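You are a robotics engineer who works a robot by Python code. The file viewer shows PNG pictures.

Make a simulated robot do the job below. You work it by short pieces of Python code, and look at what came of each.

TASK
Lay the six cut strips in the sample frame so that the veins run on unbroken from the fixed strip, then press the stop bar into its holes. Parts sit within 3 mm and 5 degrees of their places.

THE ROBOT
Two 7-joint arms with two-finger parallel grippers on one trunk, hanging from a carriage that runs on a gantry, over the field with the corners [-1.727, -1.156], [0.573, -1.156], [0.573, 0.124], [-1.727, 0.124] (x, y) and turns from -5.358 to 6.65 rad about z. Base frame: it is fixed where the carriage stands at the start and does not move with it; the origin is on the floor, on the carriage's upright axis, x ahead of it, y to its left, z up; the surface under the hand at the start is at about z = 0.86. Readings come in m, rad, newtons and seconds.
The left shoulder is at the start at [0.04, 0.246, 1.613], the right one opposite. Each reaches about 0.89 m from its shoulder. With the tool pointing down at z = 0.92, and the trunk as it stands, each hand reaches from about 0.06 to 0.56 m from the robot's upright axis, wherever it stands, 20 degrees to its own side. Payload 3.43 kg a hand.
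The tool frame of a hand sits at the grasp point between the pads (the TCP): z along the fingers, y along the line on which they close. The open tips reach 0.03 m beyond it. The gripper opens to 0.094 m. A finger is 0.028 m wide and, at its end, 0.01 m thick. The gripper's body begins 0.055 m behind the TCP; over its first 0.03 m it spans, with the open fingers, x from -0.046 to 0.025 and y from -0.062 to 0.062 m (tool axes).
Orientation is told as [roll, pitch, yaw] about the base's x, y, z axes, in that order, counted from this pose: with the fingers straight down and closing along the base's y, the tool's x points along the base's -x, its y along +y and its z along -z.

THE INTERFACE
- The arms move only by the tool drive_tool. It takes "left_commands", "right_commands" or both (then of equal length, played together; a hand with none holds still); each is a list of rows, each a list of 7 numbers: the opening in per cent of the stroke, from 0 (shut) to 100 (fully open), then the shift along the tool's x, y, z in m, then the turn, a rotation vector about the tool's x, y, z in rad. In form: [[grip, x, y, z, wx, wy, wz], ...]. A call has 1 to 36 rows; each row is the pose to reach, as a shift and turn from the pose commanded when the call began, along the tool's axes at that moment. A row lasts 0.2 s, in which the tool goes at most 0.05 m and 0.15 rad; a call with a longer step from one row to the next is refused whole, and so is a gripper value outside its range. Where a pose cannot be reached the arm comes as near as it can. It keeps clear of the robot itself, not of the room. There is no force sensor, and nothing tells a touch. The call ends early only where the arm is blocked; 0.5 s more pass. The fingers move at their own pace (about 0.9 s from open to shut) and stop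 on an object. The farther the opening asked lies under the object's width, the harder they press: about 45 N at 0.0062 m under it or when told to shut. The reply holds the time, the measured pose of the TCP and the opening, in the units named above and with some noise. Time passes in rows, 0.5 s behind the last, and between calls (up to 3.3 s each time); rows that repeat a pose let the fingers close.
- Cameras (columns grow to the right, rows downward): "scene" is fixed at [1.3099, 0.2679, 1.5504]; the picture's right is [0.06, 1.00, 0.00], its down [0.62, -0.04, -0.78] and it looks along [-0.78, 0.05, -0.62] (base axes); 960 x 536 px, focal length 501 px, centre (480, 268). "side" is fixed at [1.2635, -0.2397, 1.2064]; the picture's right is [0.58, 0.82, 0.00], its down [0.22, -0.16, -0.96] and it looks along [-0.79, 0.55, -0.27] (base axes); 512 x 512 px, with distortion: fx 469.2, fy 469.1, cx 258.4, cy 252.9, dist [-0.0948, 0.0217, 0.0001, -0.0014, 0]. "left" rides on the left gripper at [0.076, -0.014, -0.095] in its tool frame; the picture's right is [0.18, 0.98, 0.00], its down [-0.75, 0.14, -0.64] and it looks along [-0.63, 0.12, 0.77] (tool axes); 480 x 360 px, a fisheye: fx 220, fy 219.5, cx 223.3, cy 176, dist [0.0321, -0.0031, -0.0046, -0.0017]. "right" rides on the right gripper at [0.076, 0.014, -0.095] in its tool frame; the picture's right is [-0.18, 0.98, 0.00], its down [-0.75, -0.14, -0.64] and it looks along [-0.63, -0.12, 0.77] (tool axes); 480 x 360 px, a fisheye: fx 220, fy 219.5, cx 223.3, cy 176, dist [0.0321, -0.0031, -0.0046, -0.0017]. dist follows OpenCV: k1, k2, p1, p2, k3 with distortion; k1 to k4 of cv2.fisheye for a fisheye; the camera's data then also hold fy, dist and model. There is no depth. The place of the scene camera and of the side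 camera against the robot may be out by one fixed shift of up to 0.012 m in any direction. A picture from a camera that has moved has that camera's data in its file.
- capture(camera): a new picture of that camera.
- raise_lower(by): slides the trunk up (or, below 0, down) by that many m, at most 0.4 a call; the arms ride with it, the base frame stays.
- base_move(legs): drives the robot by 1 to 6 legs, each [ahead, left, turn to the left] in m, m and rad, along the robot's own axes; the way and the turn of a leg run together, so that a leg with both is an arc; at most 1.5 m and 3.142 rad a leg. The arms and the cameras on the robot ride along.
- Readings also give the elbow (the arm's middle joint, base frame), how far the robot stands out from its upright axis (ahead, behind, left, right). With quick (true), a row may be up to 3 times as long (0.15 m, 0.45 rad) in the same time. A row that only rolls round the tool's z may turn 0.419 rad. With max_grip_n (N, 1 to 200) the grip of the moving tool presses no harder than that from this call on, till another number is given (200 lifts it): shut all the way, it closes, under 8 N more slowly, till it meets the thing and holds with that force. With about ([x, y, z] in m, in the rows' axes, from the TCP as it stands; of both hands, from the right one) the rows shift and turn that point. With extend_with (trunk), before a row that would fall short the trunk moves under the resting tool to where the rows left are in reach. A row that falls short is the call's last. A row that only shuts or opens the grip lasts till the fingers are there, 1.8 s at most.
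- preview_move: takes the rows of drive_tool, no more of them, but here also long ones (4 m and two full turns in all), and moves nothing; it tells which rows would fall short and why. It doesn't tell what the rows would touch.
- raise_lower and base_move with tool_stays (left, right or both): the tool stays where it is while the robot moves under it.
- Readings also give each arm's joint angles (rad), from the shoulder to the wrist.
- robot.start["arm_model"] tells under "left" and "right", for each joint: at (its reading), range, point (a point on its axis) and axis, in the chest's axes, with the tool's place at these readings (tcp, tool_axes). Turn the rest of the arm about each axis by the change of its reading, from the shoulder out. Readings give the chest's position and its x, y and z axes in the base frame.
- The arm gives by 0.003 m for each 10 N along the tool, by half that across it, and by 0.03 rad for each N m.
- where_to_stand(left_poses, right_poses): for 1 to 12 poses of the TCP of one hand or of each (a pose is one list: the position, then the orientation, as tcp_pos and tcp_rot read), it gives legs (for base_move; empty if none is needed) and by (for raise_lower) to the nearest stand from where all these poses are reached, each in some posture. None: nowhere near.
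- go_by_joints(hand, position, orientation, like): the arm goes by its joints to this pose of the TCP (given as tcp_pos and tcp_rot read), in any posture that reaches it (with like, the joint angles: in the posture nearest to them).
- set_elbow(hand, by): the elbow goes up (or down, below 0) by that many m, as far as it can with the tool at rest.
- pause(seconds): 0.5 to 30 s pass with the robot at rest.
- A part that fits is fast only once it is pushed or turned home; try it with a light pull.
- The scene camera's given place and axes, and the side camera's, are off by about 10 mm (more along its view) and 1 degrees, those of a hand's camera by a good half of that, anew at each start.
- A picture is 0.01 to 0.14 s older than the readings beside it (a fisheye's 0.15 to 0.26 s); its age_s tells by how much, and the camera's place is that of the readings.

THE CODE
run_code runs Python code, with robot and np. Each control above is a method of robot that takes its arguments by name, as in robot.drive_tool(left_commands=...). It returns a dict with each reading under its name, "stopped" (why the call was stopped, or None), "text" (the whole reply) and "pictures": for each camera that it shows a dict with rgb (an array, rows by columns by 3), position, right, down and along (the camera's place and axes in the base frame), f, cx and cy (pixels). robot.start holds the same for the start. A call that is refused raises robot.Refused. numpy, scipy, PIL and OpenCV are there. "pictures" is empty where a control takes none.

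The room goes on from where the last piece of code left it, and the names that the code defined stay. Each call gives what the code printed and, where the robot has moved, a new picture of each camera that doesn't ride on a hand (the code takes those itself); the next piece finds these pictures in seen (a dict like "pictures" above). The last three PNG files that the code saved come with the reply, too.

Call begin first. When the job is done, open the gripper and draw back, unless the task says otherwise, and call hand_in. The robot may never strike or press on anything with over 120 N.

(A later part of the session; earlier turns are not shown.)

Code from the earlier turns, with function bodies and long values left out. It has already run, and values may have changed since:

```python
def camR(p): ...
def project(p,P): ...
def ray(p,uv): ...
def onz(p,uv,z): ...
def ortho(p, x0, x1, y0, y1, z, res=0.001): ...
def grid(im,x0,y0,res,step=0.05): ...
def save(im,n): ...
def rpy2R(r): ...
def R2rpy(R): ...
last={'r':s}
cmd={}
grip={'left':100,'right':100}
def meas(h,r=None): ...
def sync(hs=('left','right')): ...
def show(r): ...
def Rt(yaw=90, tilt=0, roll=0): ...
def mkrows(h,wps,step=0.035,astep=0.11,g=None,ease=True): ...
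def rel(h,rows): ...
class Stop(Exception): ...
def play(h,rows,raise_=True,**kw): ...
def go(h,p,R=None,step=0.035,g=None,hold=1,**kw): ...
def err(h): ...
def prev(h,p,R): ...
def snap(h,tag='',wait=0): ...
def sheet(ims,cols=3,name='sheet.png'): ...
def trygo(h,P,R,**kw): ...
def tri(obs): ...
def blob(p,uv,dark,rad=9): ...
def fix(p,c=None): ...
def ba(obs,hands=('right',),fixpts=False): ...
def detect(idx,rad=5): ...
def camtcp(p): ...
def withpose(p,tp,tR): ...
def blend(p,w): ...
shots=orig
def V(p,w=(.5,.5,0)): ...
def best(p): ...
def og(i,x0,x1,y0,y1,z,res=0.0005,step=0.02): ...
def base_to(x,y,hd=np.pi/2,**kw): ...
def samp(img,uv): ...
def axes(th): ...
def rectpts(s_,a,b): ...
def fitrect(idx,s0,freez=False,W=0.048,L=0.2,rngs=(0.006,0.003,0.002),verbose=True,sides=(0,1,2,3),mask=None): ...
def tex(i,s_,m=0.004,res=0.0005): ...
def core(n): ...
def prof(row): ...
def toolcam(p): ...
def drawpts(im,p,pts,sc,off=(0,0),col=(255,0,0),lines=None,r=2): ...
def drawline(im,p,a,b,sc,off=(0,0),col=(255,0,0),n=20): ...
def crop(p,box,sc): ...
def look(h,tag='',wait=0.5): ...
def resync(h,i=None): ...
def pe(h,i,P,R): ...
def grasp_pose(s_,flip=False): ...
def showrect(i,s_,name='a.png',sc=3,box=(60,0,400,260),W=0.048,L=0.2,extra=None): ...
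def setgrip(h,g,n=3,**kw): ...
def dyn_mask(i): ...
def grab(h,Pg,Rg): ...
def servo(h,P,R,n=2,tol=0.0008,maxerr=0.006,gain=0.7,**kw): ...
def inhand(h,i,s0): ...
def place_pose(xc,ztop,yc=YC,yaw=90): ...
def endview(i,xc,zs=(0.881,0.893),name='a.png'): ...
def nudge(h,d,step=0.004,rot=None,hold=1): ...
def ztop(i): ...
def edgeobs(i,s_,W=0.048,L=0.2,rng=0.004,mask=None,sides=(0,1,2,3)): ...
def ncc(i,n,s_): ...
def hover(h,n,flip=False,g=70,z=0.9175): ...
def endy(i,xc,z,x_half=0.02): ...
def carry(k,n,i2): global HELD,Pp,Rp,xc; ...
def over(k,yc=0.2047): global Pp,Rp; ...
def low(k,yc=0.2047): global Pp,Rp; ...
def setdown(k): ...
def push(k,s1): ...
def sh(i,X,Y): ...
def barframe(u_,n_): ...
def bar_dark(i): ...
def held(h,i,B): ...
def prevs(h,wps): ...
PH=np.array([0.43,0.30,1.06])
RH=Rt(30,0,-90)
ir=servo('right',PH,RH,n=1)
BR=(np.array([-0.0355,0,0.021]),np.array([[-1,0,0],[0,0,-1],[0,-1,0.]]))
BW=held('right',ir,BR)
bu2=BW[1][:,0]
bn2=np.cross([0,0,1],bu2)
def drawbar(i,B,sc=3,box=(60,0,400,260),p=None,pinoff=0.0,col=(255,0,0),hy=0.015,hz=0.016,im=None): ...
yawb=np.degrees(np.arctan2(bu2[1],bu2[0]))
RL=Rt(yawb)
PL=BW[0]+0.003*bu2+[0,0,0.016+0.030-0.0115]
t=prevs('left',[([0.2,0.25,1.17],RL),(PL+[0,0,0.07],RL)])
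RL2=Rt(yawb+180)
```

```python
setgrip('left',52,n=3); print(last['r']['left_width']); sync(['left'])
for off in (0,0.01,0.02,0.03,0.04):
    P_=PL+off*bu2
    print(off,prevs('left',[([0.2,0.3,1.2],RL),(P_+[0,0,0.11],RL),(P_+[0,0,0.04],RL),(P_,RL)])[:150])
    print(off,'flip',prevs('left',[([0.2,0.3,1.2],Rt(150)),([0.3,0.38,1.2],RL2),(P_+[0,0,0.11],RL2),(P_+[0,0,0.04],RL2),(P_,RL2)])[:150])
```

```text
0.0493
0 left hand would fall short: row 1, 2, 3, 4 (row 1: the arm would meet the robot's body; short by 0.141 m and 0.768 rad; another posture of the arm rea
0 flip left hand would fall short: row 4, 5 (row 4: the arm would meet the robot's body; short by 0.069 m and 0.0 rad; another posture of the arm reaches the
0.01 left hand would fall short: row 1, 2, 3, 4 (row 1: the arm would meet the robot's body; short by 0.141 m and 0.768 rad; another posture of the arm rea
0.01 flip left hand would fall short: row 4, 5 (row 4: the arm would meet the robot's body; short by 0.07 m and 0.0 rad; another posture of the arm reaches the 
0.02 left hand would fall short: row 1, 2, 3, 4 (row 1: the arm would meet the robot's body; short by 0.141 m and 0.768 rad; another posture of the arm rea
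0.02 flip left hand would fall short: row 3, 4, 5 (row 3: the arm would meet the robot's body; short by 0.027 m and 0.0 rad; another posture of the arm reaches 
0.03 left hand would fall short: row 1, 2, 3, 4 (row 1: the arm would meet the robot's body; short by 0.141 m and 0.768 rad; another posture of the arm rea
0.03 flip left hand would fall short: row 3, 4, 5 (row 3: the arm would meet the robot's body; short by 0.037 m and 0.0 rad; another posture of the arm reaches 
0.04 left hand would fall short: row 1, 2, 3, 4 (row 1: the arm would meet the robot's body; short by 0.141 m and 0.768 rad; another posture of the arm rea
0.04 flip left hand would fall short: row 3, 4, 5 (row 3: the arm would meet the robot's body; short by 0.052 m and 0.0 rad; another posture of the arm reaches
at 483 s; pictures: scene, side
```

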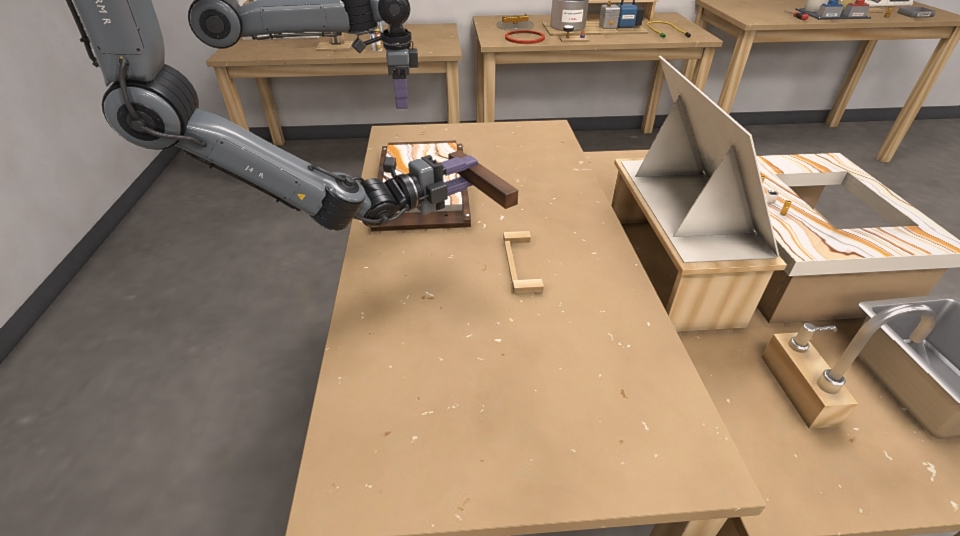

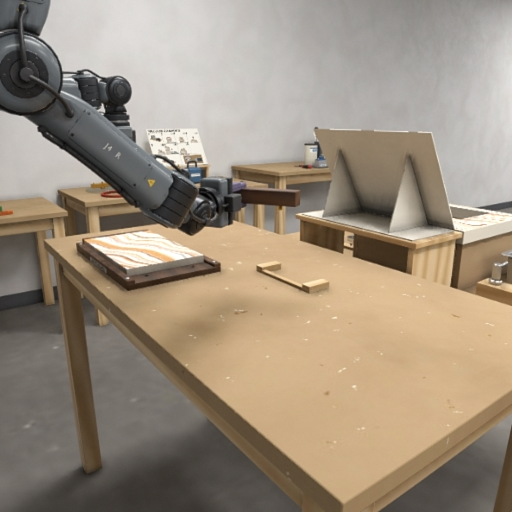

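```python
for d in ([-0.06,0,-0.02],[-0.1,-0.02,-0.02],[-0.06,0.04,-0.02],[-0.12,0.02,-0.02]):
    d=np.array(d); print(d,'R:',prev('right',PH+d,RH)[:110])
    P_=PL+d
    print('   L:',prevs('left',[([0.2,0.3,1.12],Rt(60)),(P_+[0,0,0.06],RL),(P_,RL)])[:110])
    print('   Lflip:',prevs('left',[([0.2,0.3,1.15],Rt(150)),([0.25,0.38,1.15],RL2),(P_+[0,0,0.06],RL2),(P_,RL2)])[:110])
print(last['r']['left_elbow'])
```

```text
[-0.06  0.   -0.02] R: every row is in reach
   L: left hand would fall short: row 3 (row 3: the arm would meet the robot's body; short by 0.045 m and 0.0 rad; a
   Lflip: left hand would fall short: row 4 (row 4: the arm would meet the robot's body; short by 0.055 m and 0.0 rad; a
[-0.1  -0.02 -0.02] R: every row is in reach
   L: every row is in reach
   Lflip: every row is in reach
[-0.06  0.04 -0.02] R: every row is in reach
   L: left hand would fall short: row 2, 3 (row 2: the arm would meet the robot's body; short by 0.015 m and 0.035 r
   Lflip: left hand would fall short: row 3 (row 3: the arm would meet the robot's body; short by 0.014 m and 0.0 rad; a
[-0.12  0.02 -0.02] R: every row is in reach
   L: every row is in reach
   Lflip: every row is in reach
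[0.1565, -0.1821, 1.2849]
at 483 s; pictures: scene, side
```

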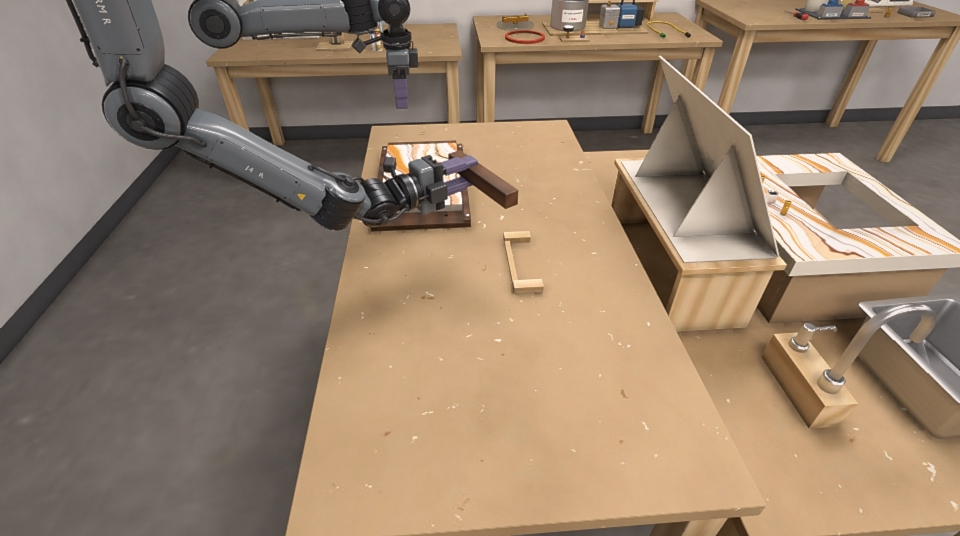

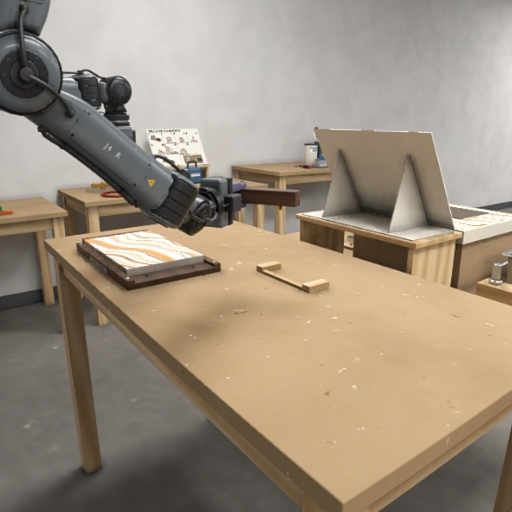

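```python
go('right',PH+[-0.11,-0.02,-0.02],RH)
base_to(0.52,-0.15)
PH=np.round(meas('right')[0],3); ir=servo('right',PH,RH,n=1); BW=held('right',ir,BR); print(PH,last['r']['right_joint angles'])
bu2=BW[1][:,0]; yawb=np.degrees(np.arctan2(bu2[1],bu2[0])); RL=Rt(yawb); RL2=Rt(yawb+180)
PL=BW[0]+0.003*bu2+[0,0,0.016+0.030-0.0115]; print(PL,yawb,meas('left')[0])
for off in (0,0.01,0.02,0.03):
    P_=PL+off*bu2
    print(off,prevs('left',[([0.33,0.28,1.13],Rt(60)),(P_+[0,0,0.07],RL),(P_+[0,0,0.035],RL),(P_,RL)])[:150])
    print(off,'flip',prevs('left',[([0.3,0.28,1.15],Rt(150)),([0.36,0.36,1.15],RL2),(P_+[0,0,0.07],RL2),(P_+[0,0,0.035],RL2),(P_,RL2)])[:150])
```

```text
base [0.5153, -0.151, 1.575] [0.5171, -0.1483, 1.6127]
servo 1 (array([ 0.2, -0.7,  0.4]), array([0.1 , 0.08, 0.08]))
[0.454 0.258 1.04 ] [-0.157, -0.152, -0.367, 1.0, -0.211, 0.623, 1.246]
[0.47696176 0.29473691 1.07494466] 30.085017163433314 [0.2177 0.1487 1.1008]
0 every row is in reach
0 flip every row is in reach
0.01 every row is in reach
0.01 flip every row is in reach
0.02 every row is in reach
0.02 flip every row is in reach
0.03 every row is in reach
0.03 flip every row is in reach
at 489 s; pictures: scene, side
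```

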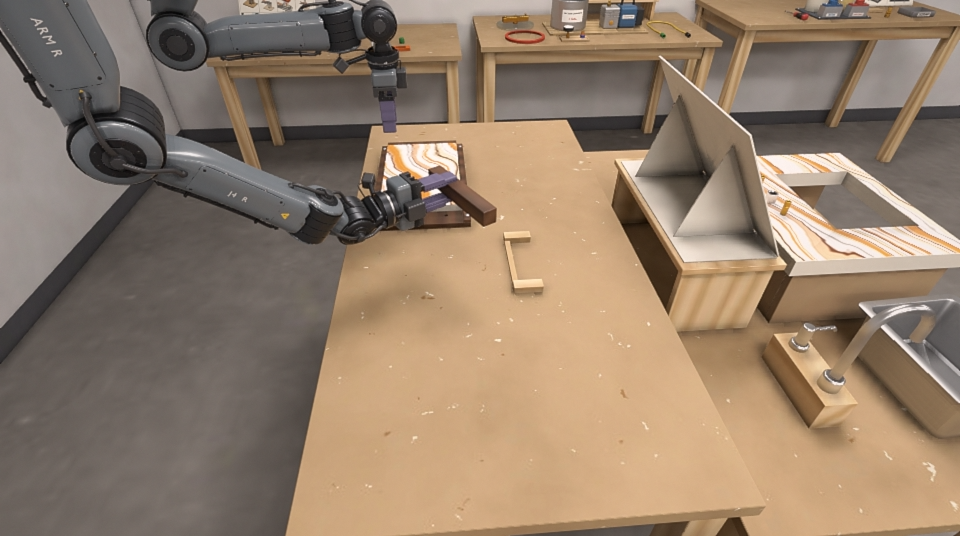

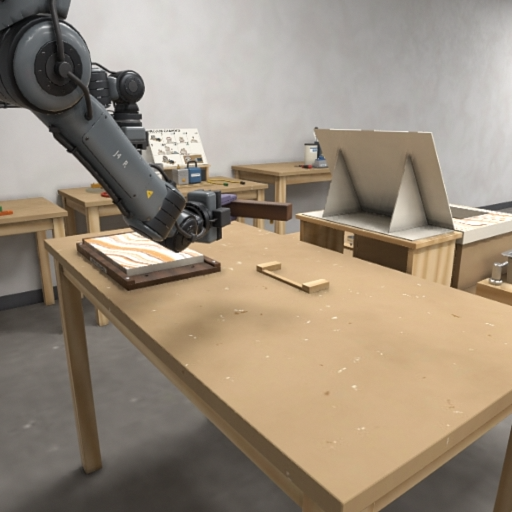

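```python
go('left',[0.33,0.28,1.14],Rt(60),hold=0); go('left',PL+[-0.04,0,0.075],RL,hold=0)
il=servo('left',PL+[0,0,0.065],RL,n=1); im1=drawbar(il,held('right',look('right',wait=0),BR),sc=3,box=(80,0,380,280))
il=servo('left',PL+[0,0,0.025],RL,n=1,step=0.015)
ir=look('right',wait=0); print(pe('right',ir,PH,RH)); BW=held('right',ir,BR)
print(last['r']['left_joint angles'])
sheet([im1,drawbar(il,BW,sc=3,box=(80,0,380,280))],cols=2,name='a.png'); save(drawbar(ir,BW,sc=2,box=(0,0,480,300)),'b.png')
```

```text
Traceback (most recent call last):
  File "code57", line 3, in <module>
    il=servo('left',PL+[0,0,0.065],RL,n=1); im1=drawbar(il,held('right',look('right',wait=0),BR),sc=3,box=(80,0,380,280))
  File "code25", line 7, in servo
    if np.linalg.norm(b[0]-P)>maxerr or np.abs(e[1]).max()>1.5: raise Stop('large error %s'%(e,))
                                                                ^^^^^^^^^^^^^^^^^^^^^^^^^^^^^^^^^
Stop: large error (array([-180. ,  -56.6,  -29.7]), array([-0.15,  0.35, 47.4 ]))
at 491 s; pictures: scene, side
```

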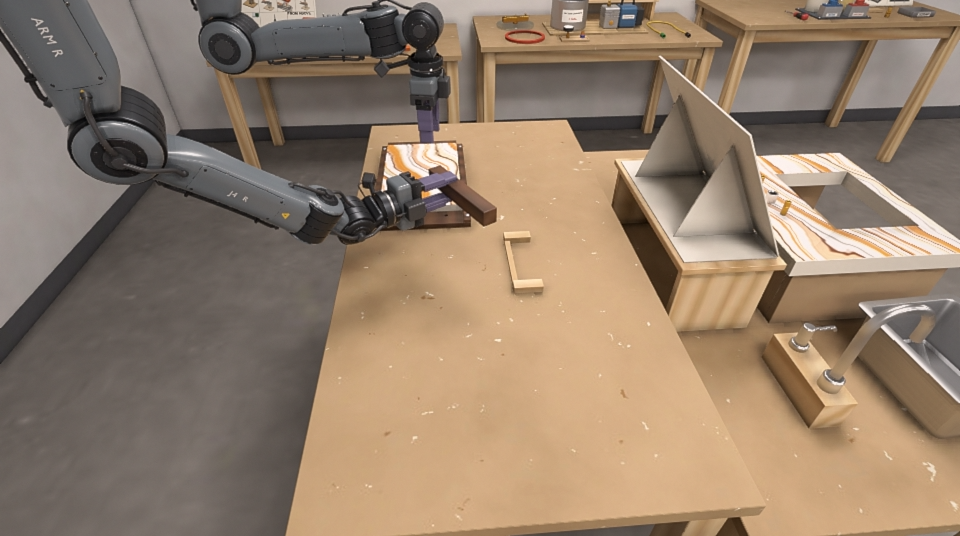

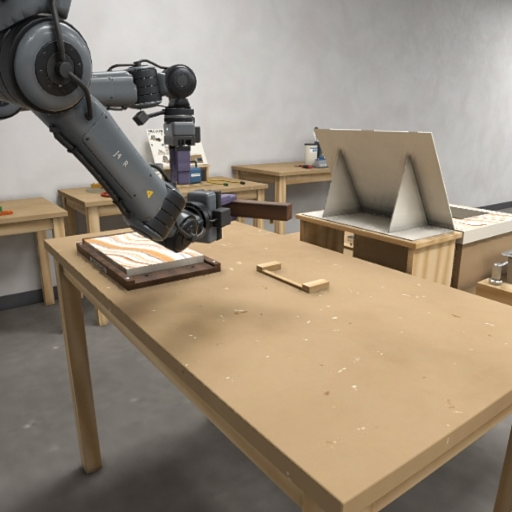

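```python
r=robot.pause(seconds=0.5); last['r']=r; print(r['text']); sync(['left'])
def play(h,rows,raise_=True,**kw):
    for i in range(0,len(rows),24):
        ch=rows[i:i+24]
        r=robot.drive_tool(**{h+'_commands':rel(h,ch)},**kw); last['r']=r
        grip[h]=ch[-1][0]; cmd[h]=(ch[-1][1].copy(),ch[-1][2].copy())
        if r['stopped'] or 'short' in r['text']:
            print('STOPPED',r['text'].split('\n')[-3:]); sync([h])
            if raise_: raise Stop(r['stopped'])
            break
    return r
def prevfine(h,wps):
    rows=mkrows(h,wps,step=0.035); 
    return robot.preview_move(**{h+'_commands':rel(h,rows[:36])})['text'],len(rows)
print(prevfine('left',[([0.33,0.28,1.115],Rt(60)),(PL+[-0.04,0,0.05],RL),(PL+[0,0,0.04],RL),(PL,RL)]))
print(prevfine('left',[([0.3,0.28,1.13],Rt(150)),([0.36,0.36,1.13],RL2),(PL+[0,0,0.05],RL2),(PL,RL2)]))
```

```text
time: 492.0
left_tcp_pos: [0.2973, 0.2374, 1.1097]
left_tcp_rot: [0.002, 0.005, 1.352]
left_width: 0.0493
left_joint angles: [-0.124, -0.017, -0.031, 1.855, -0.152, -1.738, -0.042]
left_elbow: [0.2738, -0.12, 1.2716]
right_tcp_pos: [0.4551, 0.2576, 1.0398]
right_tcp_rot: [1.573, 0.0, 0.525]
right_width: 0.0312
right_joint angles: [-0.155, -0.154, -0.368, 0.995, -0.211, 0.625, 1.246]
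right_elbow: [0.7006, -0.1297, 1.2803]
trunk travel left (down, up): [-0.765, 0.016]
robot x, y, heading: [0.5171, -0.1508, 1.577]
stands out: [0.44, 0.094, 0.305, 0.312]
chest position: [0.516, -0.1495, 1.6127]
chest axes: [[-0.004, 1.0, -0.0001], [-1.0, -0.004, 0.0], [0.0, 0.0001, 1.0]]
('every row is in reach', 12)
('every row is in reach', 28)
at 492 s; pictures: scene, side
```

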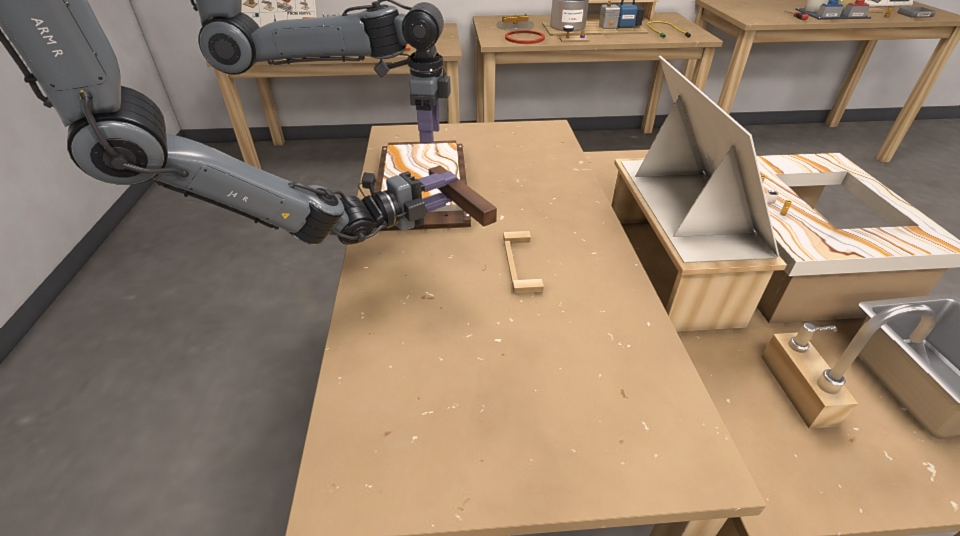

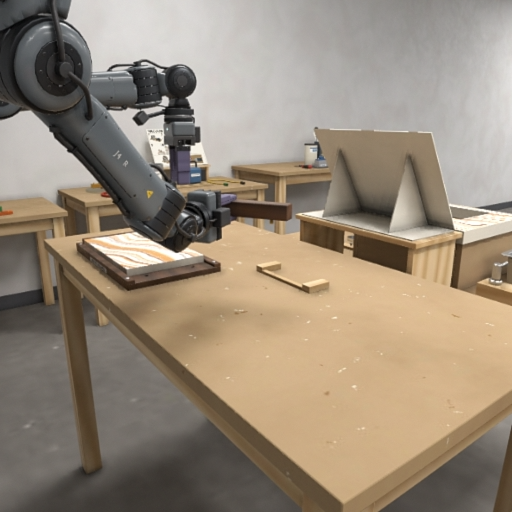

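```python
go('left',[0.3,0.28,1.13],Rt(150),hold=0); go('left',[0.36,0.36,1.14],RL2,hold=0); go('left',PL+[0,0.0,0.065],RL2)
il=servo('left',PL+[0,0,0.065],RL2,n=1); im1=drawbar(il,held('right',look('right',wait=0),BR),sc=3,box=(80,0,380,280))
il=servo('left',PL+[0,0,0.025],RL2,n=1,step=0.015)
ir=look('right',wait=0); print(pe('right',ir,PH,RH)); BW=held('right',ir,BR)
print(last['r']['left_joint angles'])
sheet([im1,drawbar(il,BW,sc=3,box=(80,0,380,280))],cols=2,name='a.png'); save(drawbar(ir,BW,sc=2,box=(0,0,480,300)),'b.png')
```

```text
servo 1 (array([1.6, 1.1, 0.2]), array([-0.09,  0.07,  0.21]))
servo 1 (array([ 0.9,  0.5, -0.9]), array([-0.08,  0.02, -0.13]))
(array([-0.4,  0.1, -0.4]), array([0.09, 0.08, 0.02]))
[0.237, -0.084, -0.661, 1.401, 0.845, -1.679, 1.909]
at 504 s; pictures: scene, side, a.png, b.png
```

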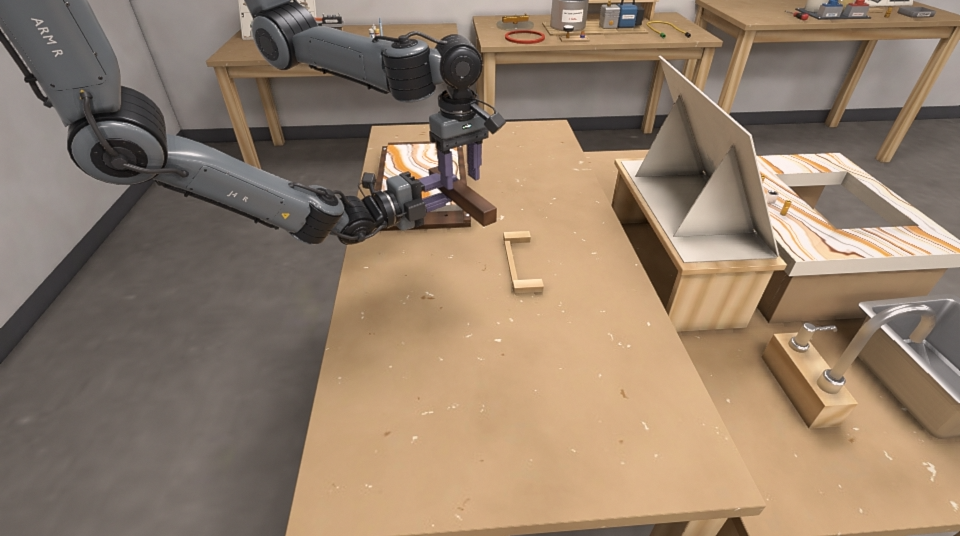

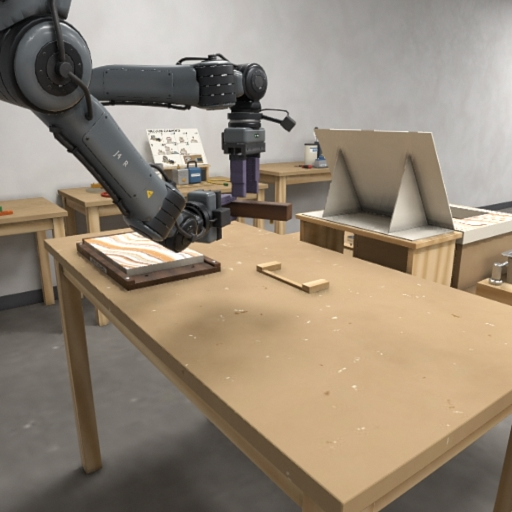

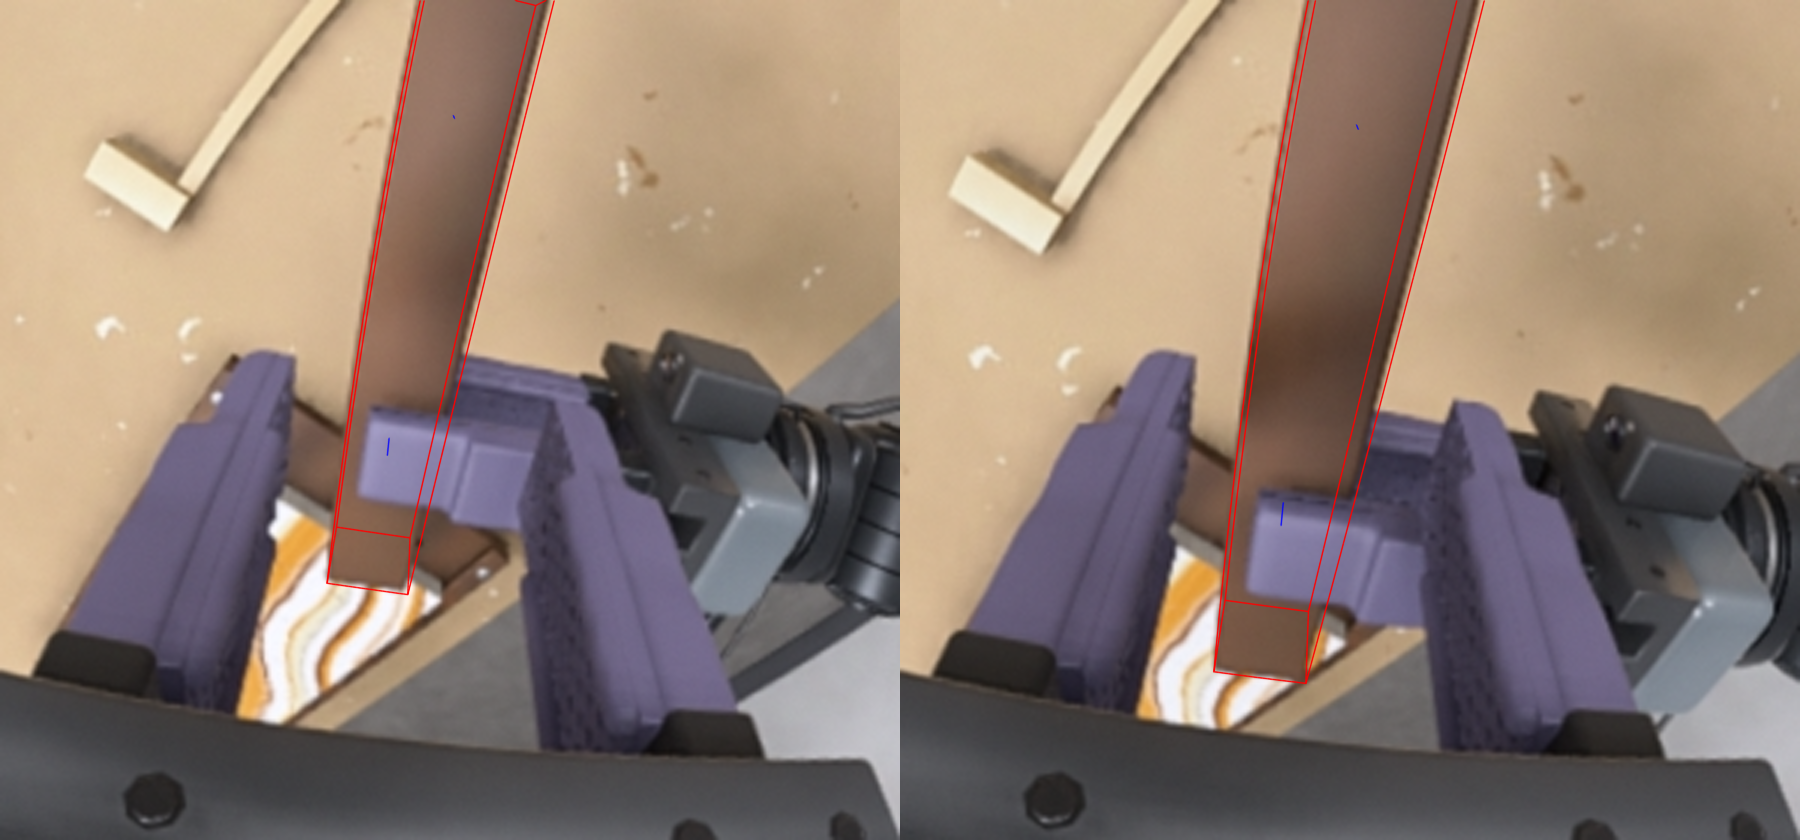

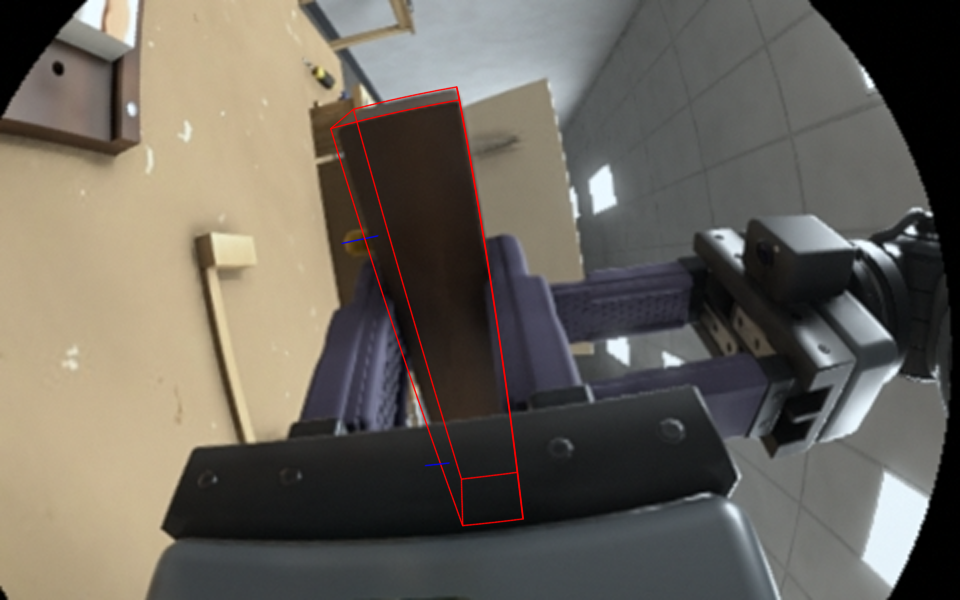

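```python
PL=BW[0]+0.003*bu2+[0,0,0.016+0.030-0.012]+0.0005*BW[1][:,1]*-1
go('left',PL+[0,0,0.008],RL2,step=0.008); il=look('left'); print(pe('left',il,PL+[0,0,0.008],RL2))
il=servo('left',PL,RL2,n=2,step=0.005,maxerr=0.004)
im1=drawbar(il,BW,sc=3,box=(80,0,380,280))
setgrip('left',0,n=5); il=look('left'); ir=look('right',wait=0)
print(last['r']['left_width'],last['r']['right_width'],pe('left',il,PL,RL2),pe('right',ir,PH,RH))
BW=held('right',ir,BR)
sheet([im1,drawbar(il,BW,sc=3,box=(80,0,380,280))],cols=2,name='a.png'); save(drawbar(ir,BW,sc=2,box=(0,0,480,300)),'b.png')
```

```text
(array([ 1.1, -0.4, -0.1]), array([-0.08,  0.07, -0.21]))
servo 2 (array([-0.8,  1. ,  1. ]), array([-0.11,  0.03,  0.3 ]))
0.0295 0.0312 (array([-0.5,  0.6,  0.9]), array([-0.14,  0.02,  0.31])) (array([-0.7,  0.4, -0.4]), array([0.09, 0.07, 0.06]))
at 511 s; pictures: scene, side, a.png, b.png
```

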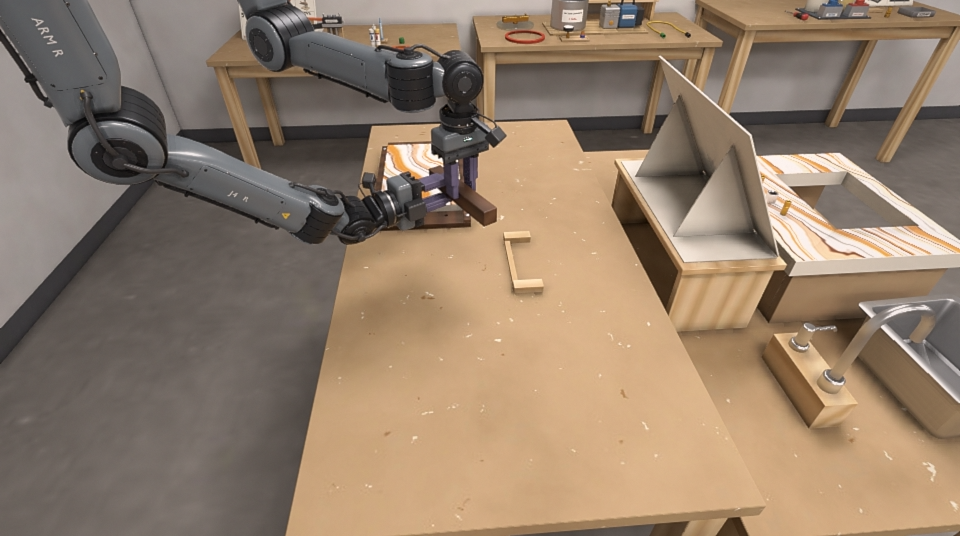

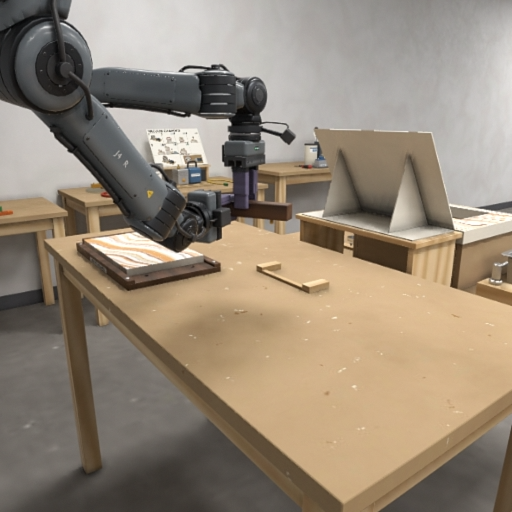

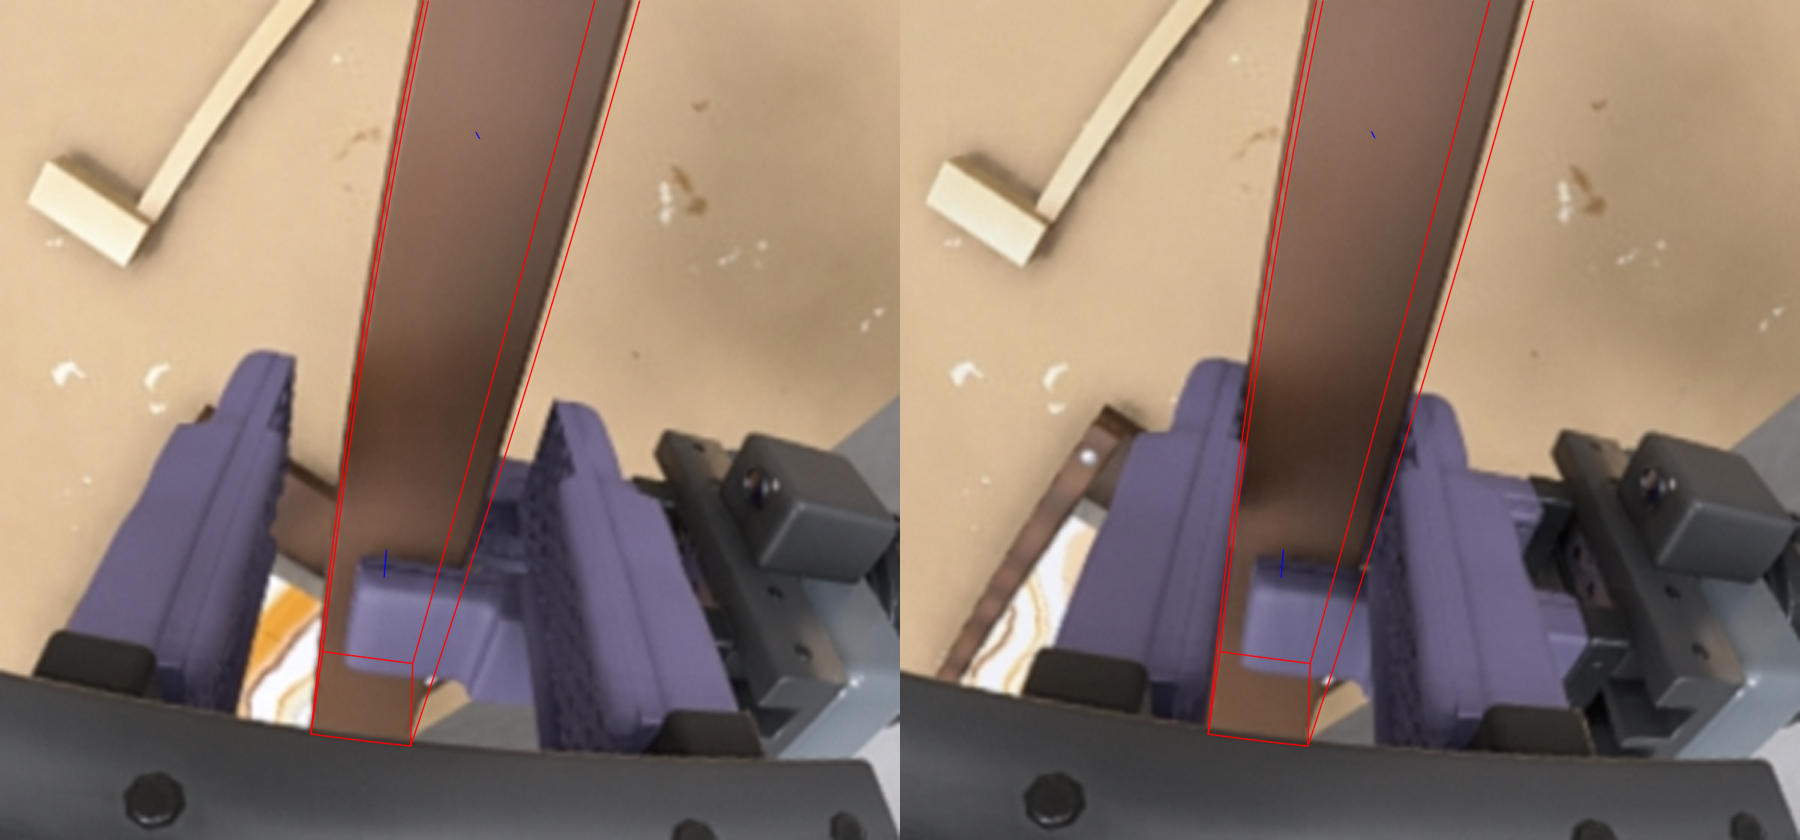

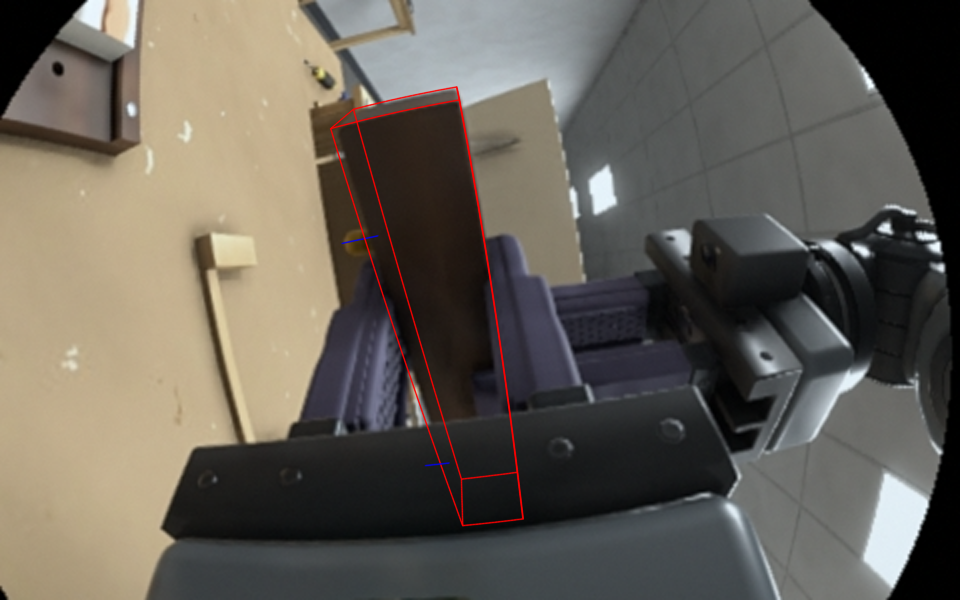

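```python
tp,tR=best(shots[il]); BL=(tR.T@(BW[0]-tp),tR.T@BW[1]); print(BL)
setgrip('right',58,n=3)
p,R=cmd['right']; go('right',p-0.065*R[:,2],R,step=0.012)
ir=look('right'); il2=look('left',wait=0); print(last['r']['left_width'],last['r']['right_width'])
BW=held('left',il2,BL)
save(drawbar(il2,BW,sc=2,box=(80,0,380,280)),'a.png'); save(drawbar(ir,BW,sc=3,box=(80,0,400,260)),'b.png')
```

```text
(array([-0.00282394,  0.00076863,  0.03484994]), array([[ 0.99998253, -0.00578822,  0.00119482],
       [ 0.00579291,  0.99997538, -0.00396078],
       [-0.00117187,  0.00396763,  0.99999144]]))
0.0295 0.0543
at 515 s; pictures: scene, side, a.png, b.png
```

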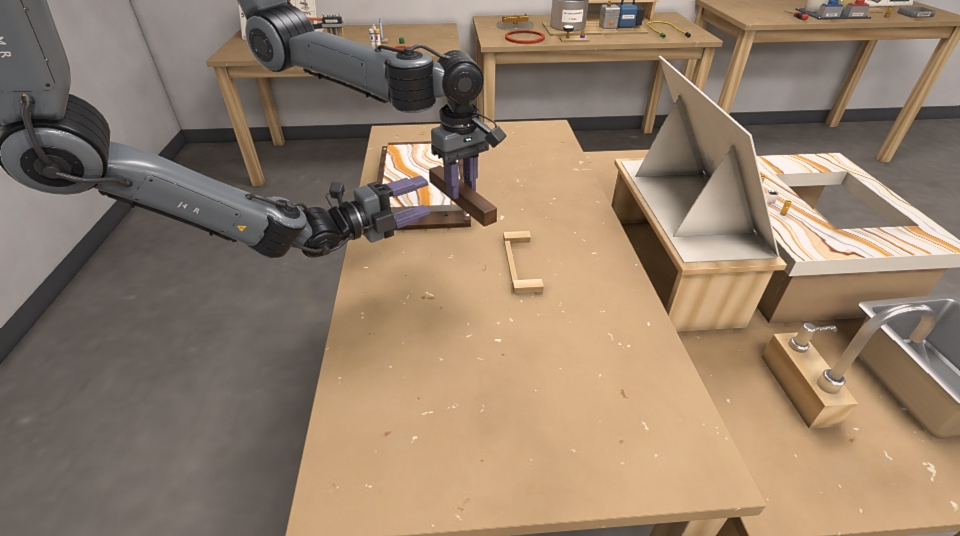

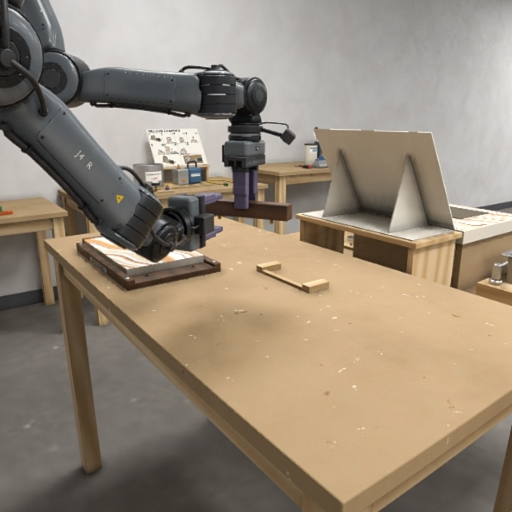

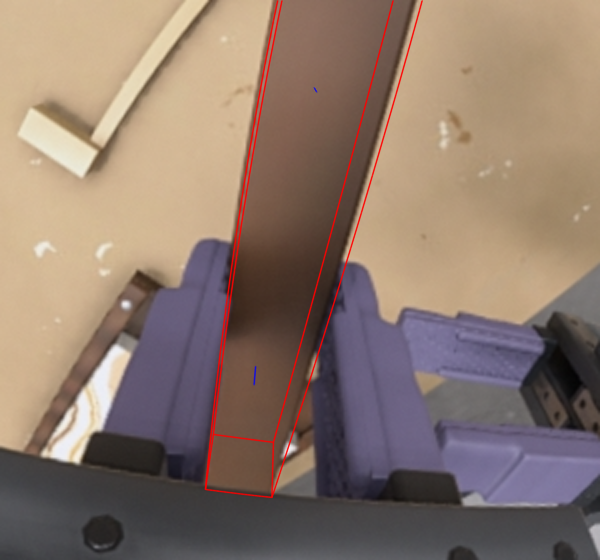

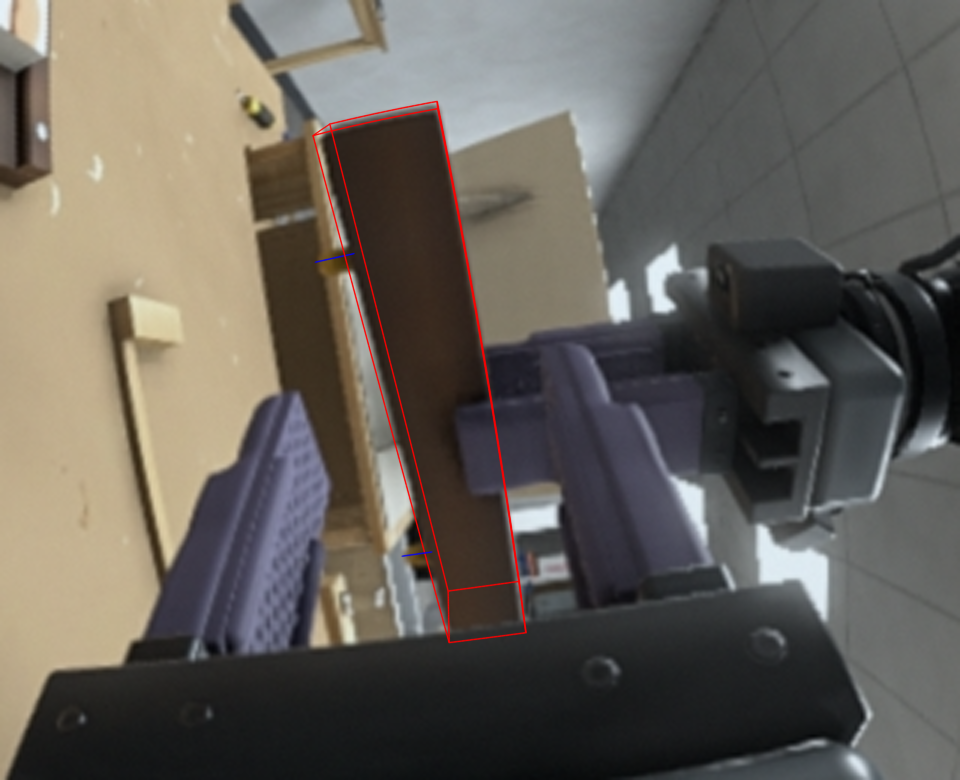

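```python
p,R=cmd['right']; go('right',p-0.07*R[:,2]+[0,0,-0.015],R,step=0.02,g=100)
pairs=[]
def pair(tag=''):
    a=look('right',tag); b=look('left',tag,wait=0); pairs.append((a,b)); return a,b
print(meas('right')[0],V(look('right'))['position'])
for P_,yw in [([0.475,0.29,1.09],210),([0.49,0.28,1.10],180),([0.51,0.29,1.10],150),([0.52,0.31,1.10],120),([0.52,0.32,1.085],90),([0.50,0.32,1.09],70)]:
    t,_=prevfine('left',[(P_,Rt(yw))])
    if 'every row' not in t: print('skip',yw,t); continue
    go('left',P_,Rt(yw)); pair()
sheet([crop(shots[a],(120,20,360,220),3) for a,b in pairs],cols=3,name='a.png'); print(pairs)
```

```text
[0.5222 0.1398 1.0269] [0.50623854 0.01120818 1.04303517]
[(218, 219), (220, 221), (222, 223), (224, 225), (226, 227), (228, 229)]
at 527 s; pictures: scene, side
```

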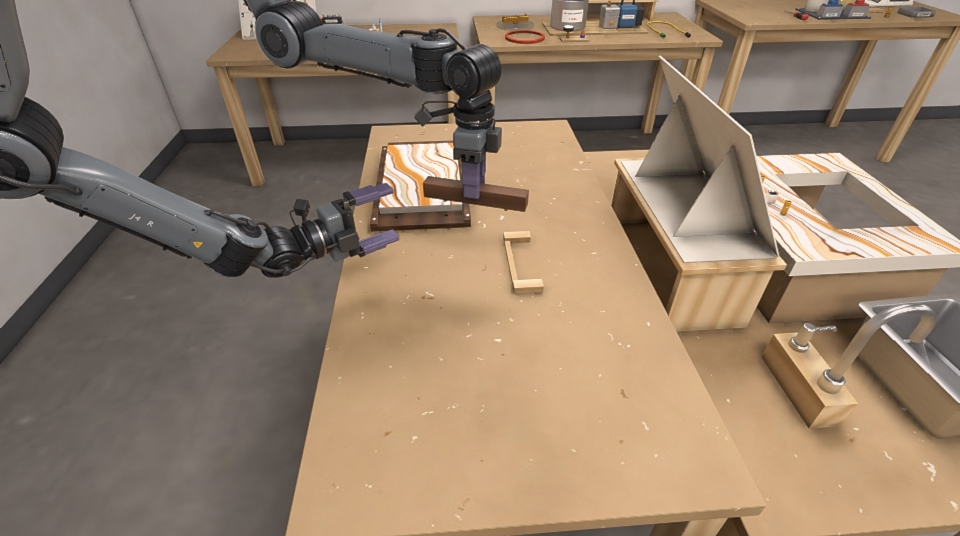

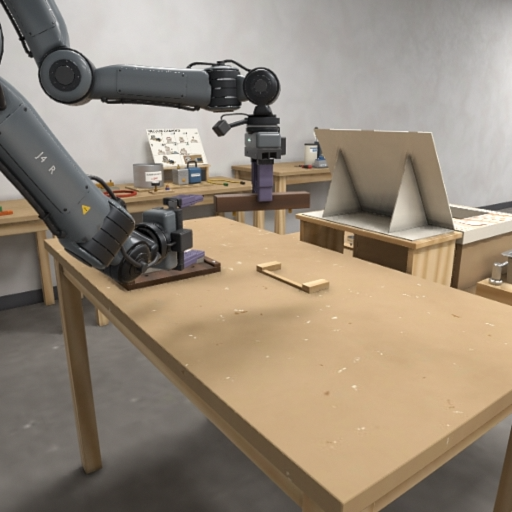

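```python
def gam(im,g=0.6): return (255*(im/255.)**g).astype(np.uint8)
def barcrop(a,b,B=None,sc=5,half=62,draw=False,**kw):
    W=held('left',b,BL if B is None else B); uv=project(V(a),W[0]); x0=int(np.clip(uv[0]-half,0,480-2*half)); y0=int(np.clip(uv[1]-half,0,360-2*half)); box=(x0,y0,x0+2*half,y0+2*half)
    im=gam(crop(shots[a],box,sc))
    if draw: drawbar(a,W,sc=sc,box=box,im=im,**kw)
    return im,box
out=[barcrop(a,b,half=78,sc=4) for a,b in pairs]; print([o[1] for o in out])
sheet([o[0] for o in out],cols=3,name='a.png')
```

```text
[(173, 29, 329, 185), (182, 37, 338, 193), (183, 54, 339, 210), (184, 62, 340, 218), (173, 65, 329, 221), (173, 51, 329, 207)]
at 527 s; pictures: a.png
```

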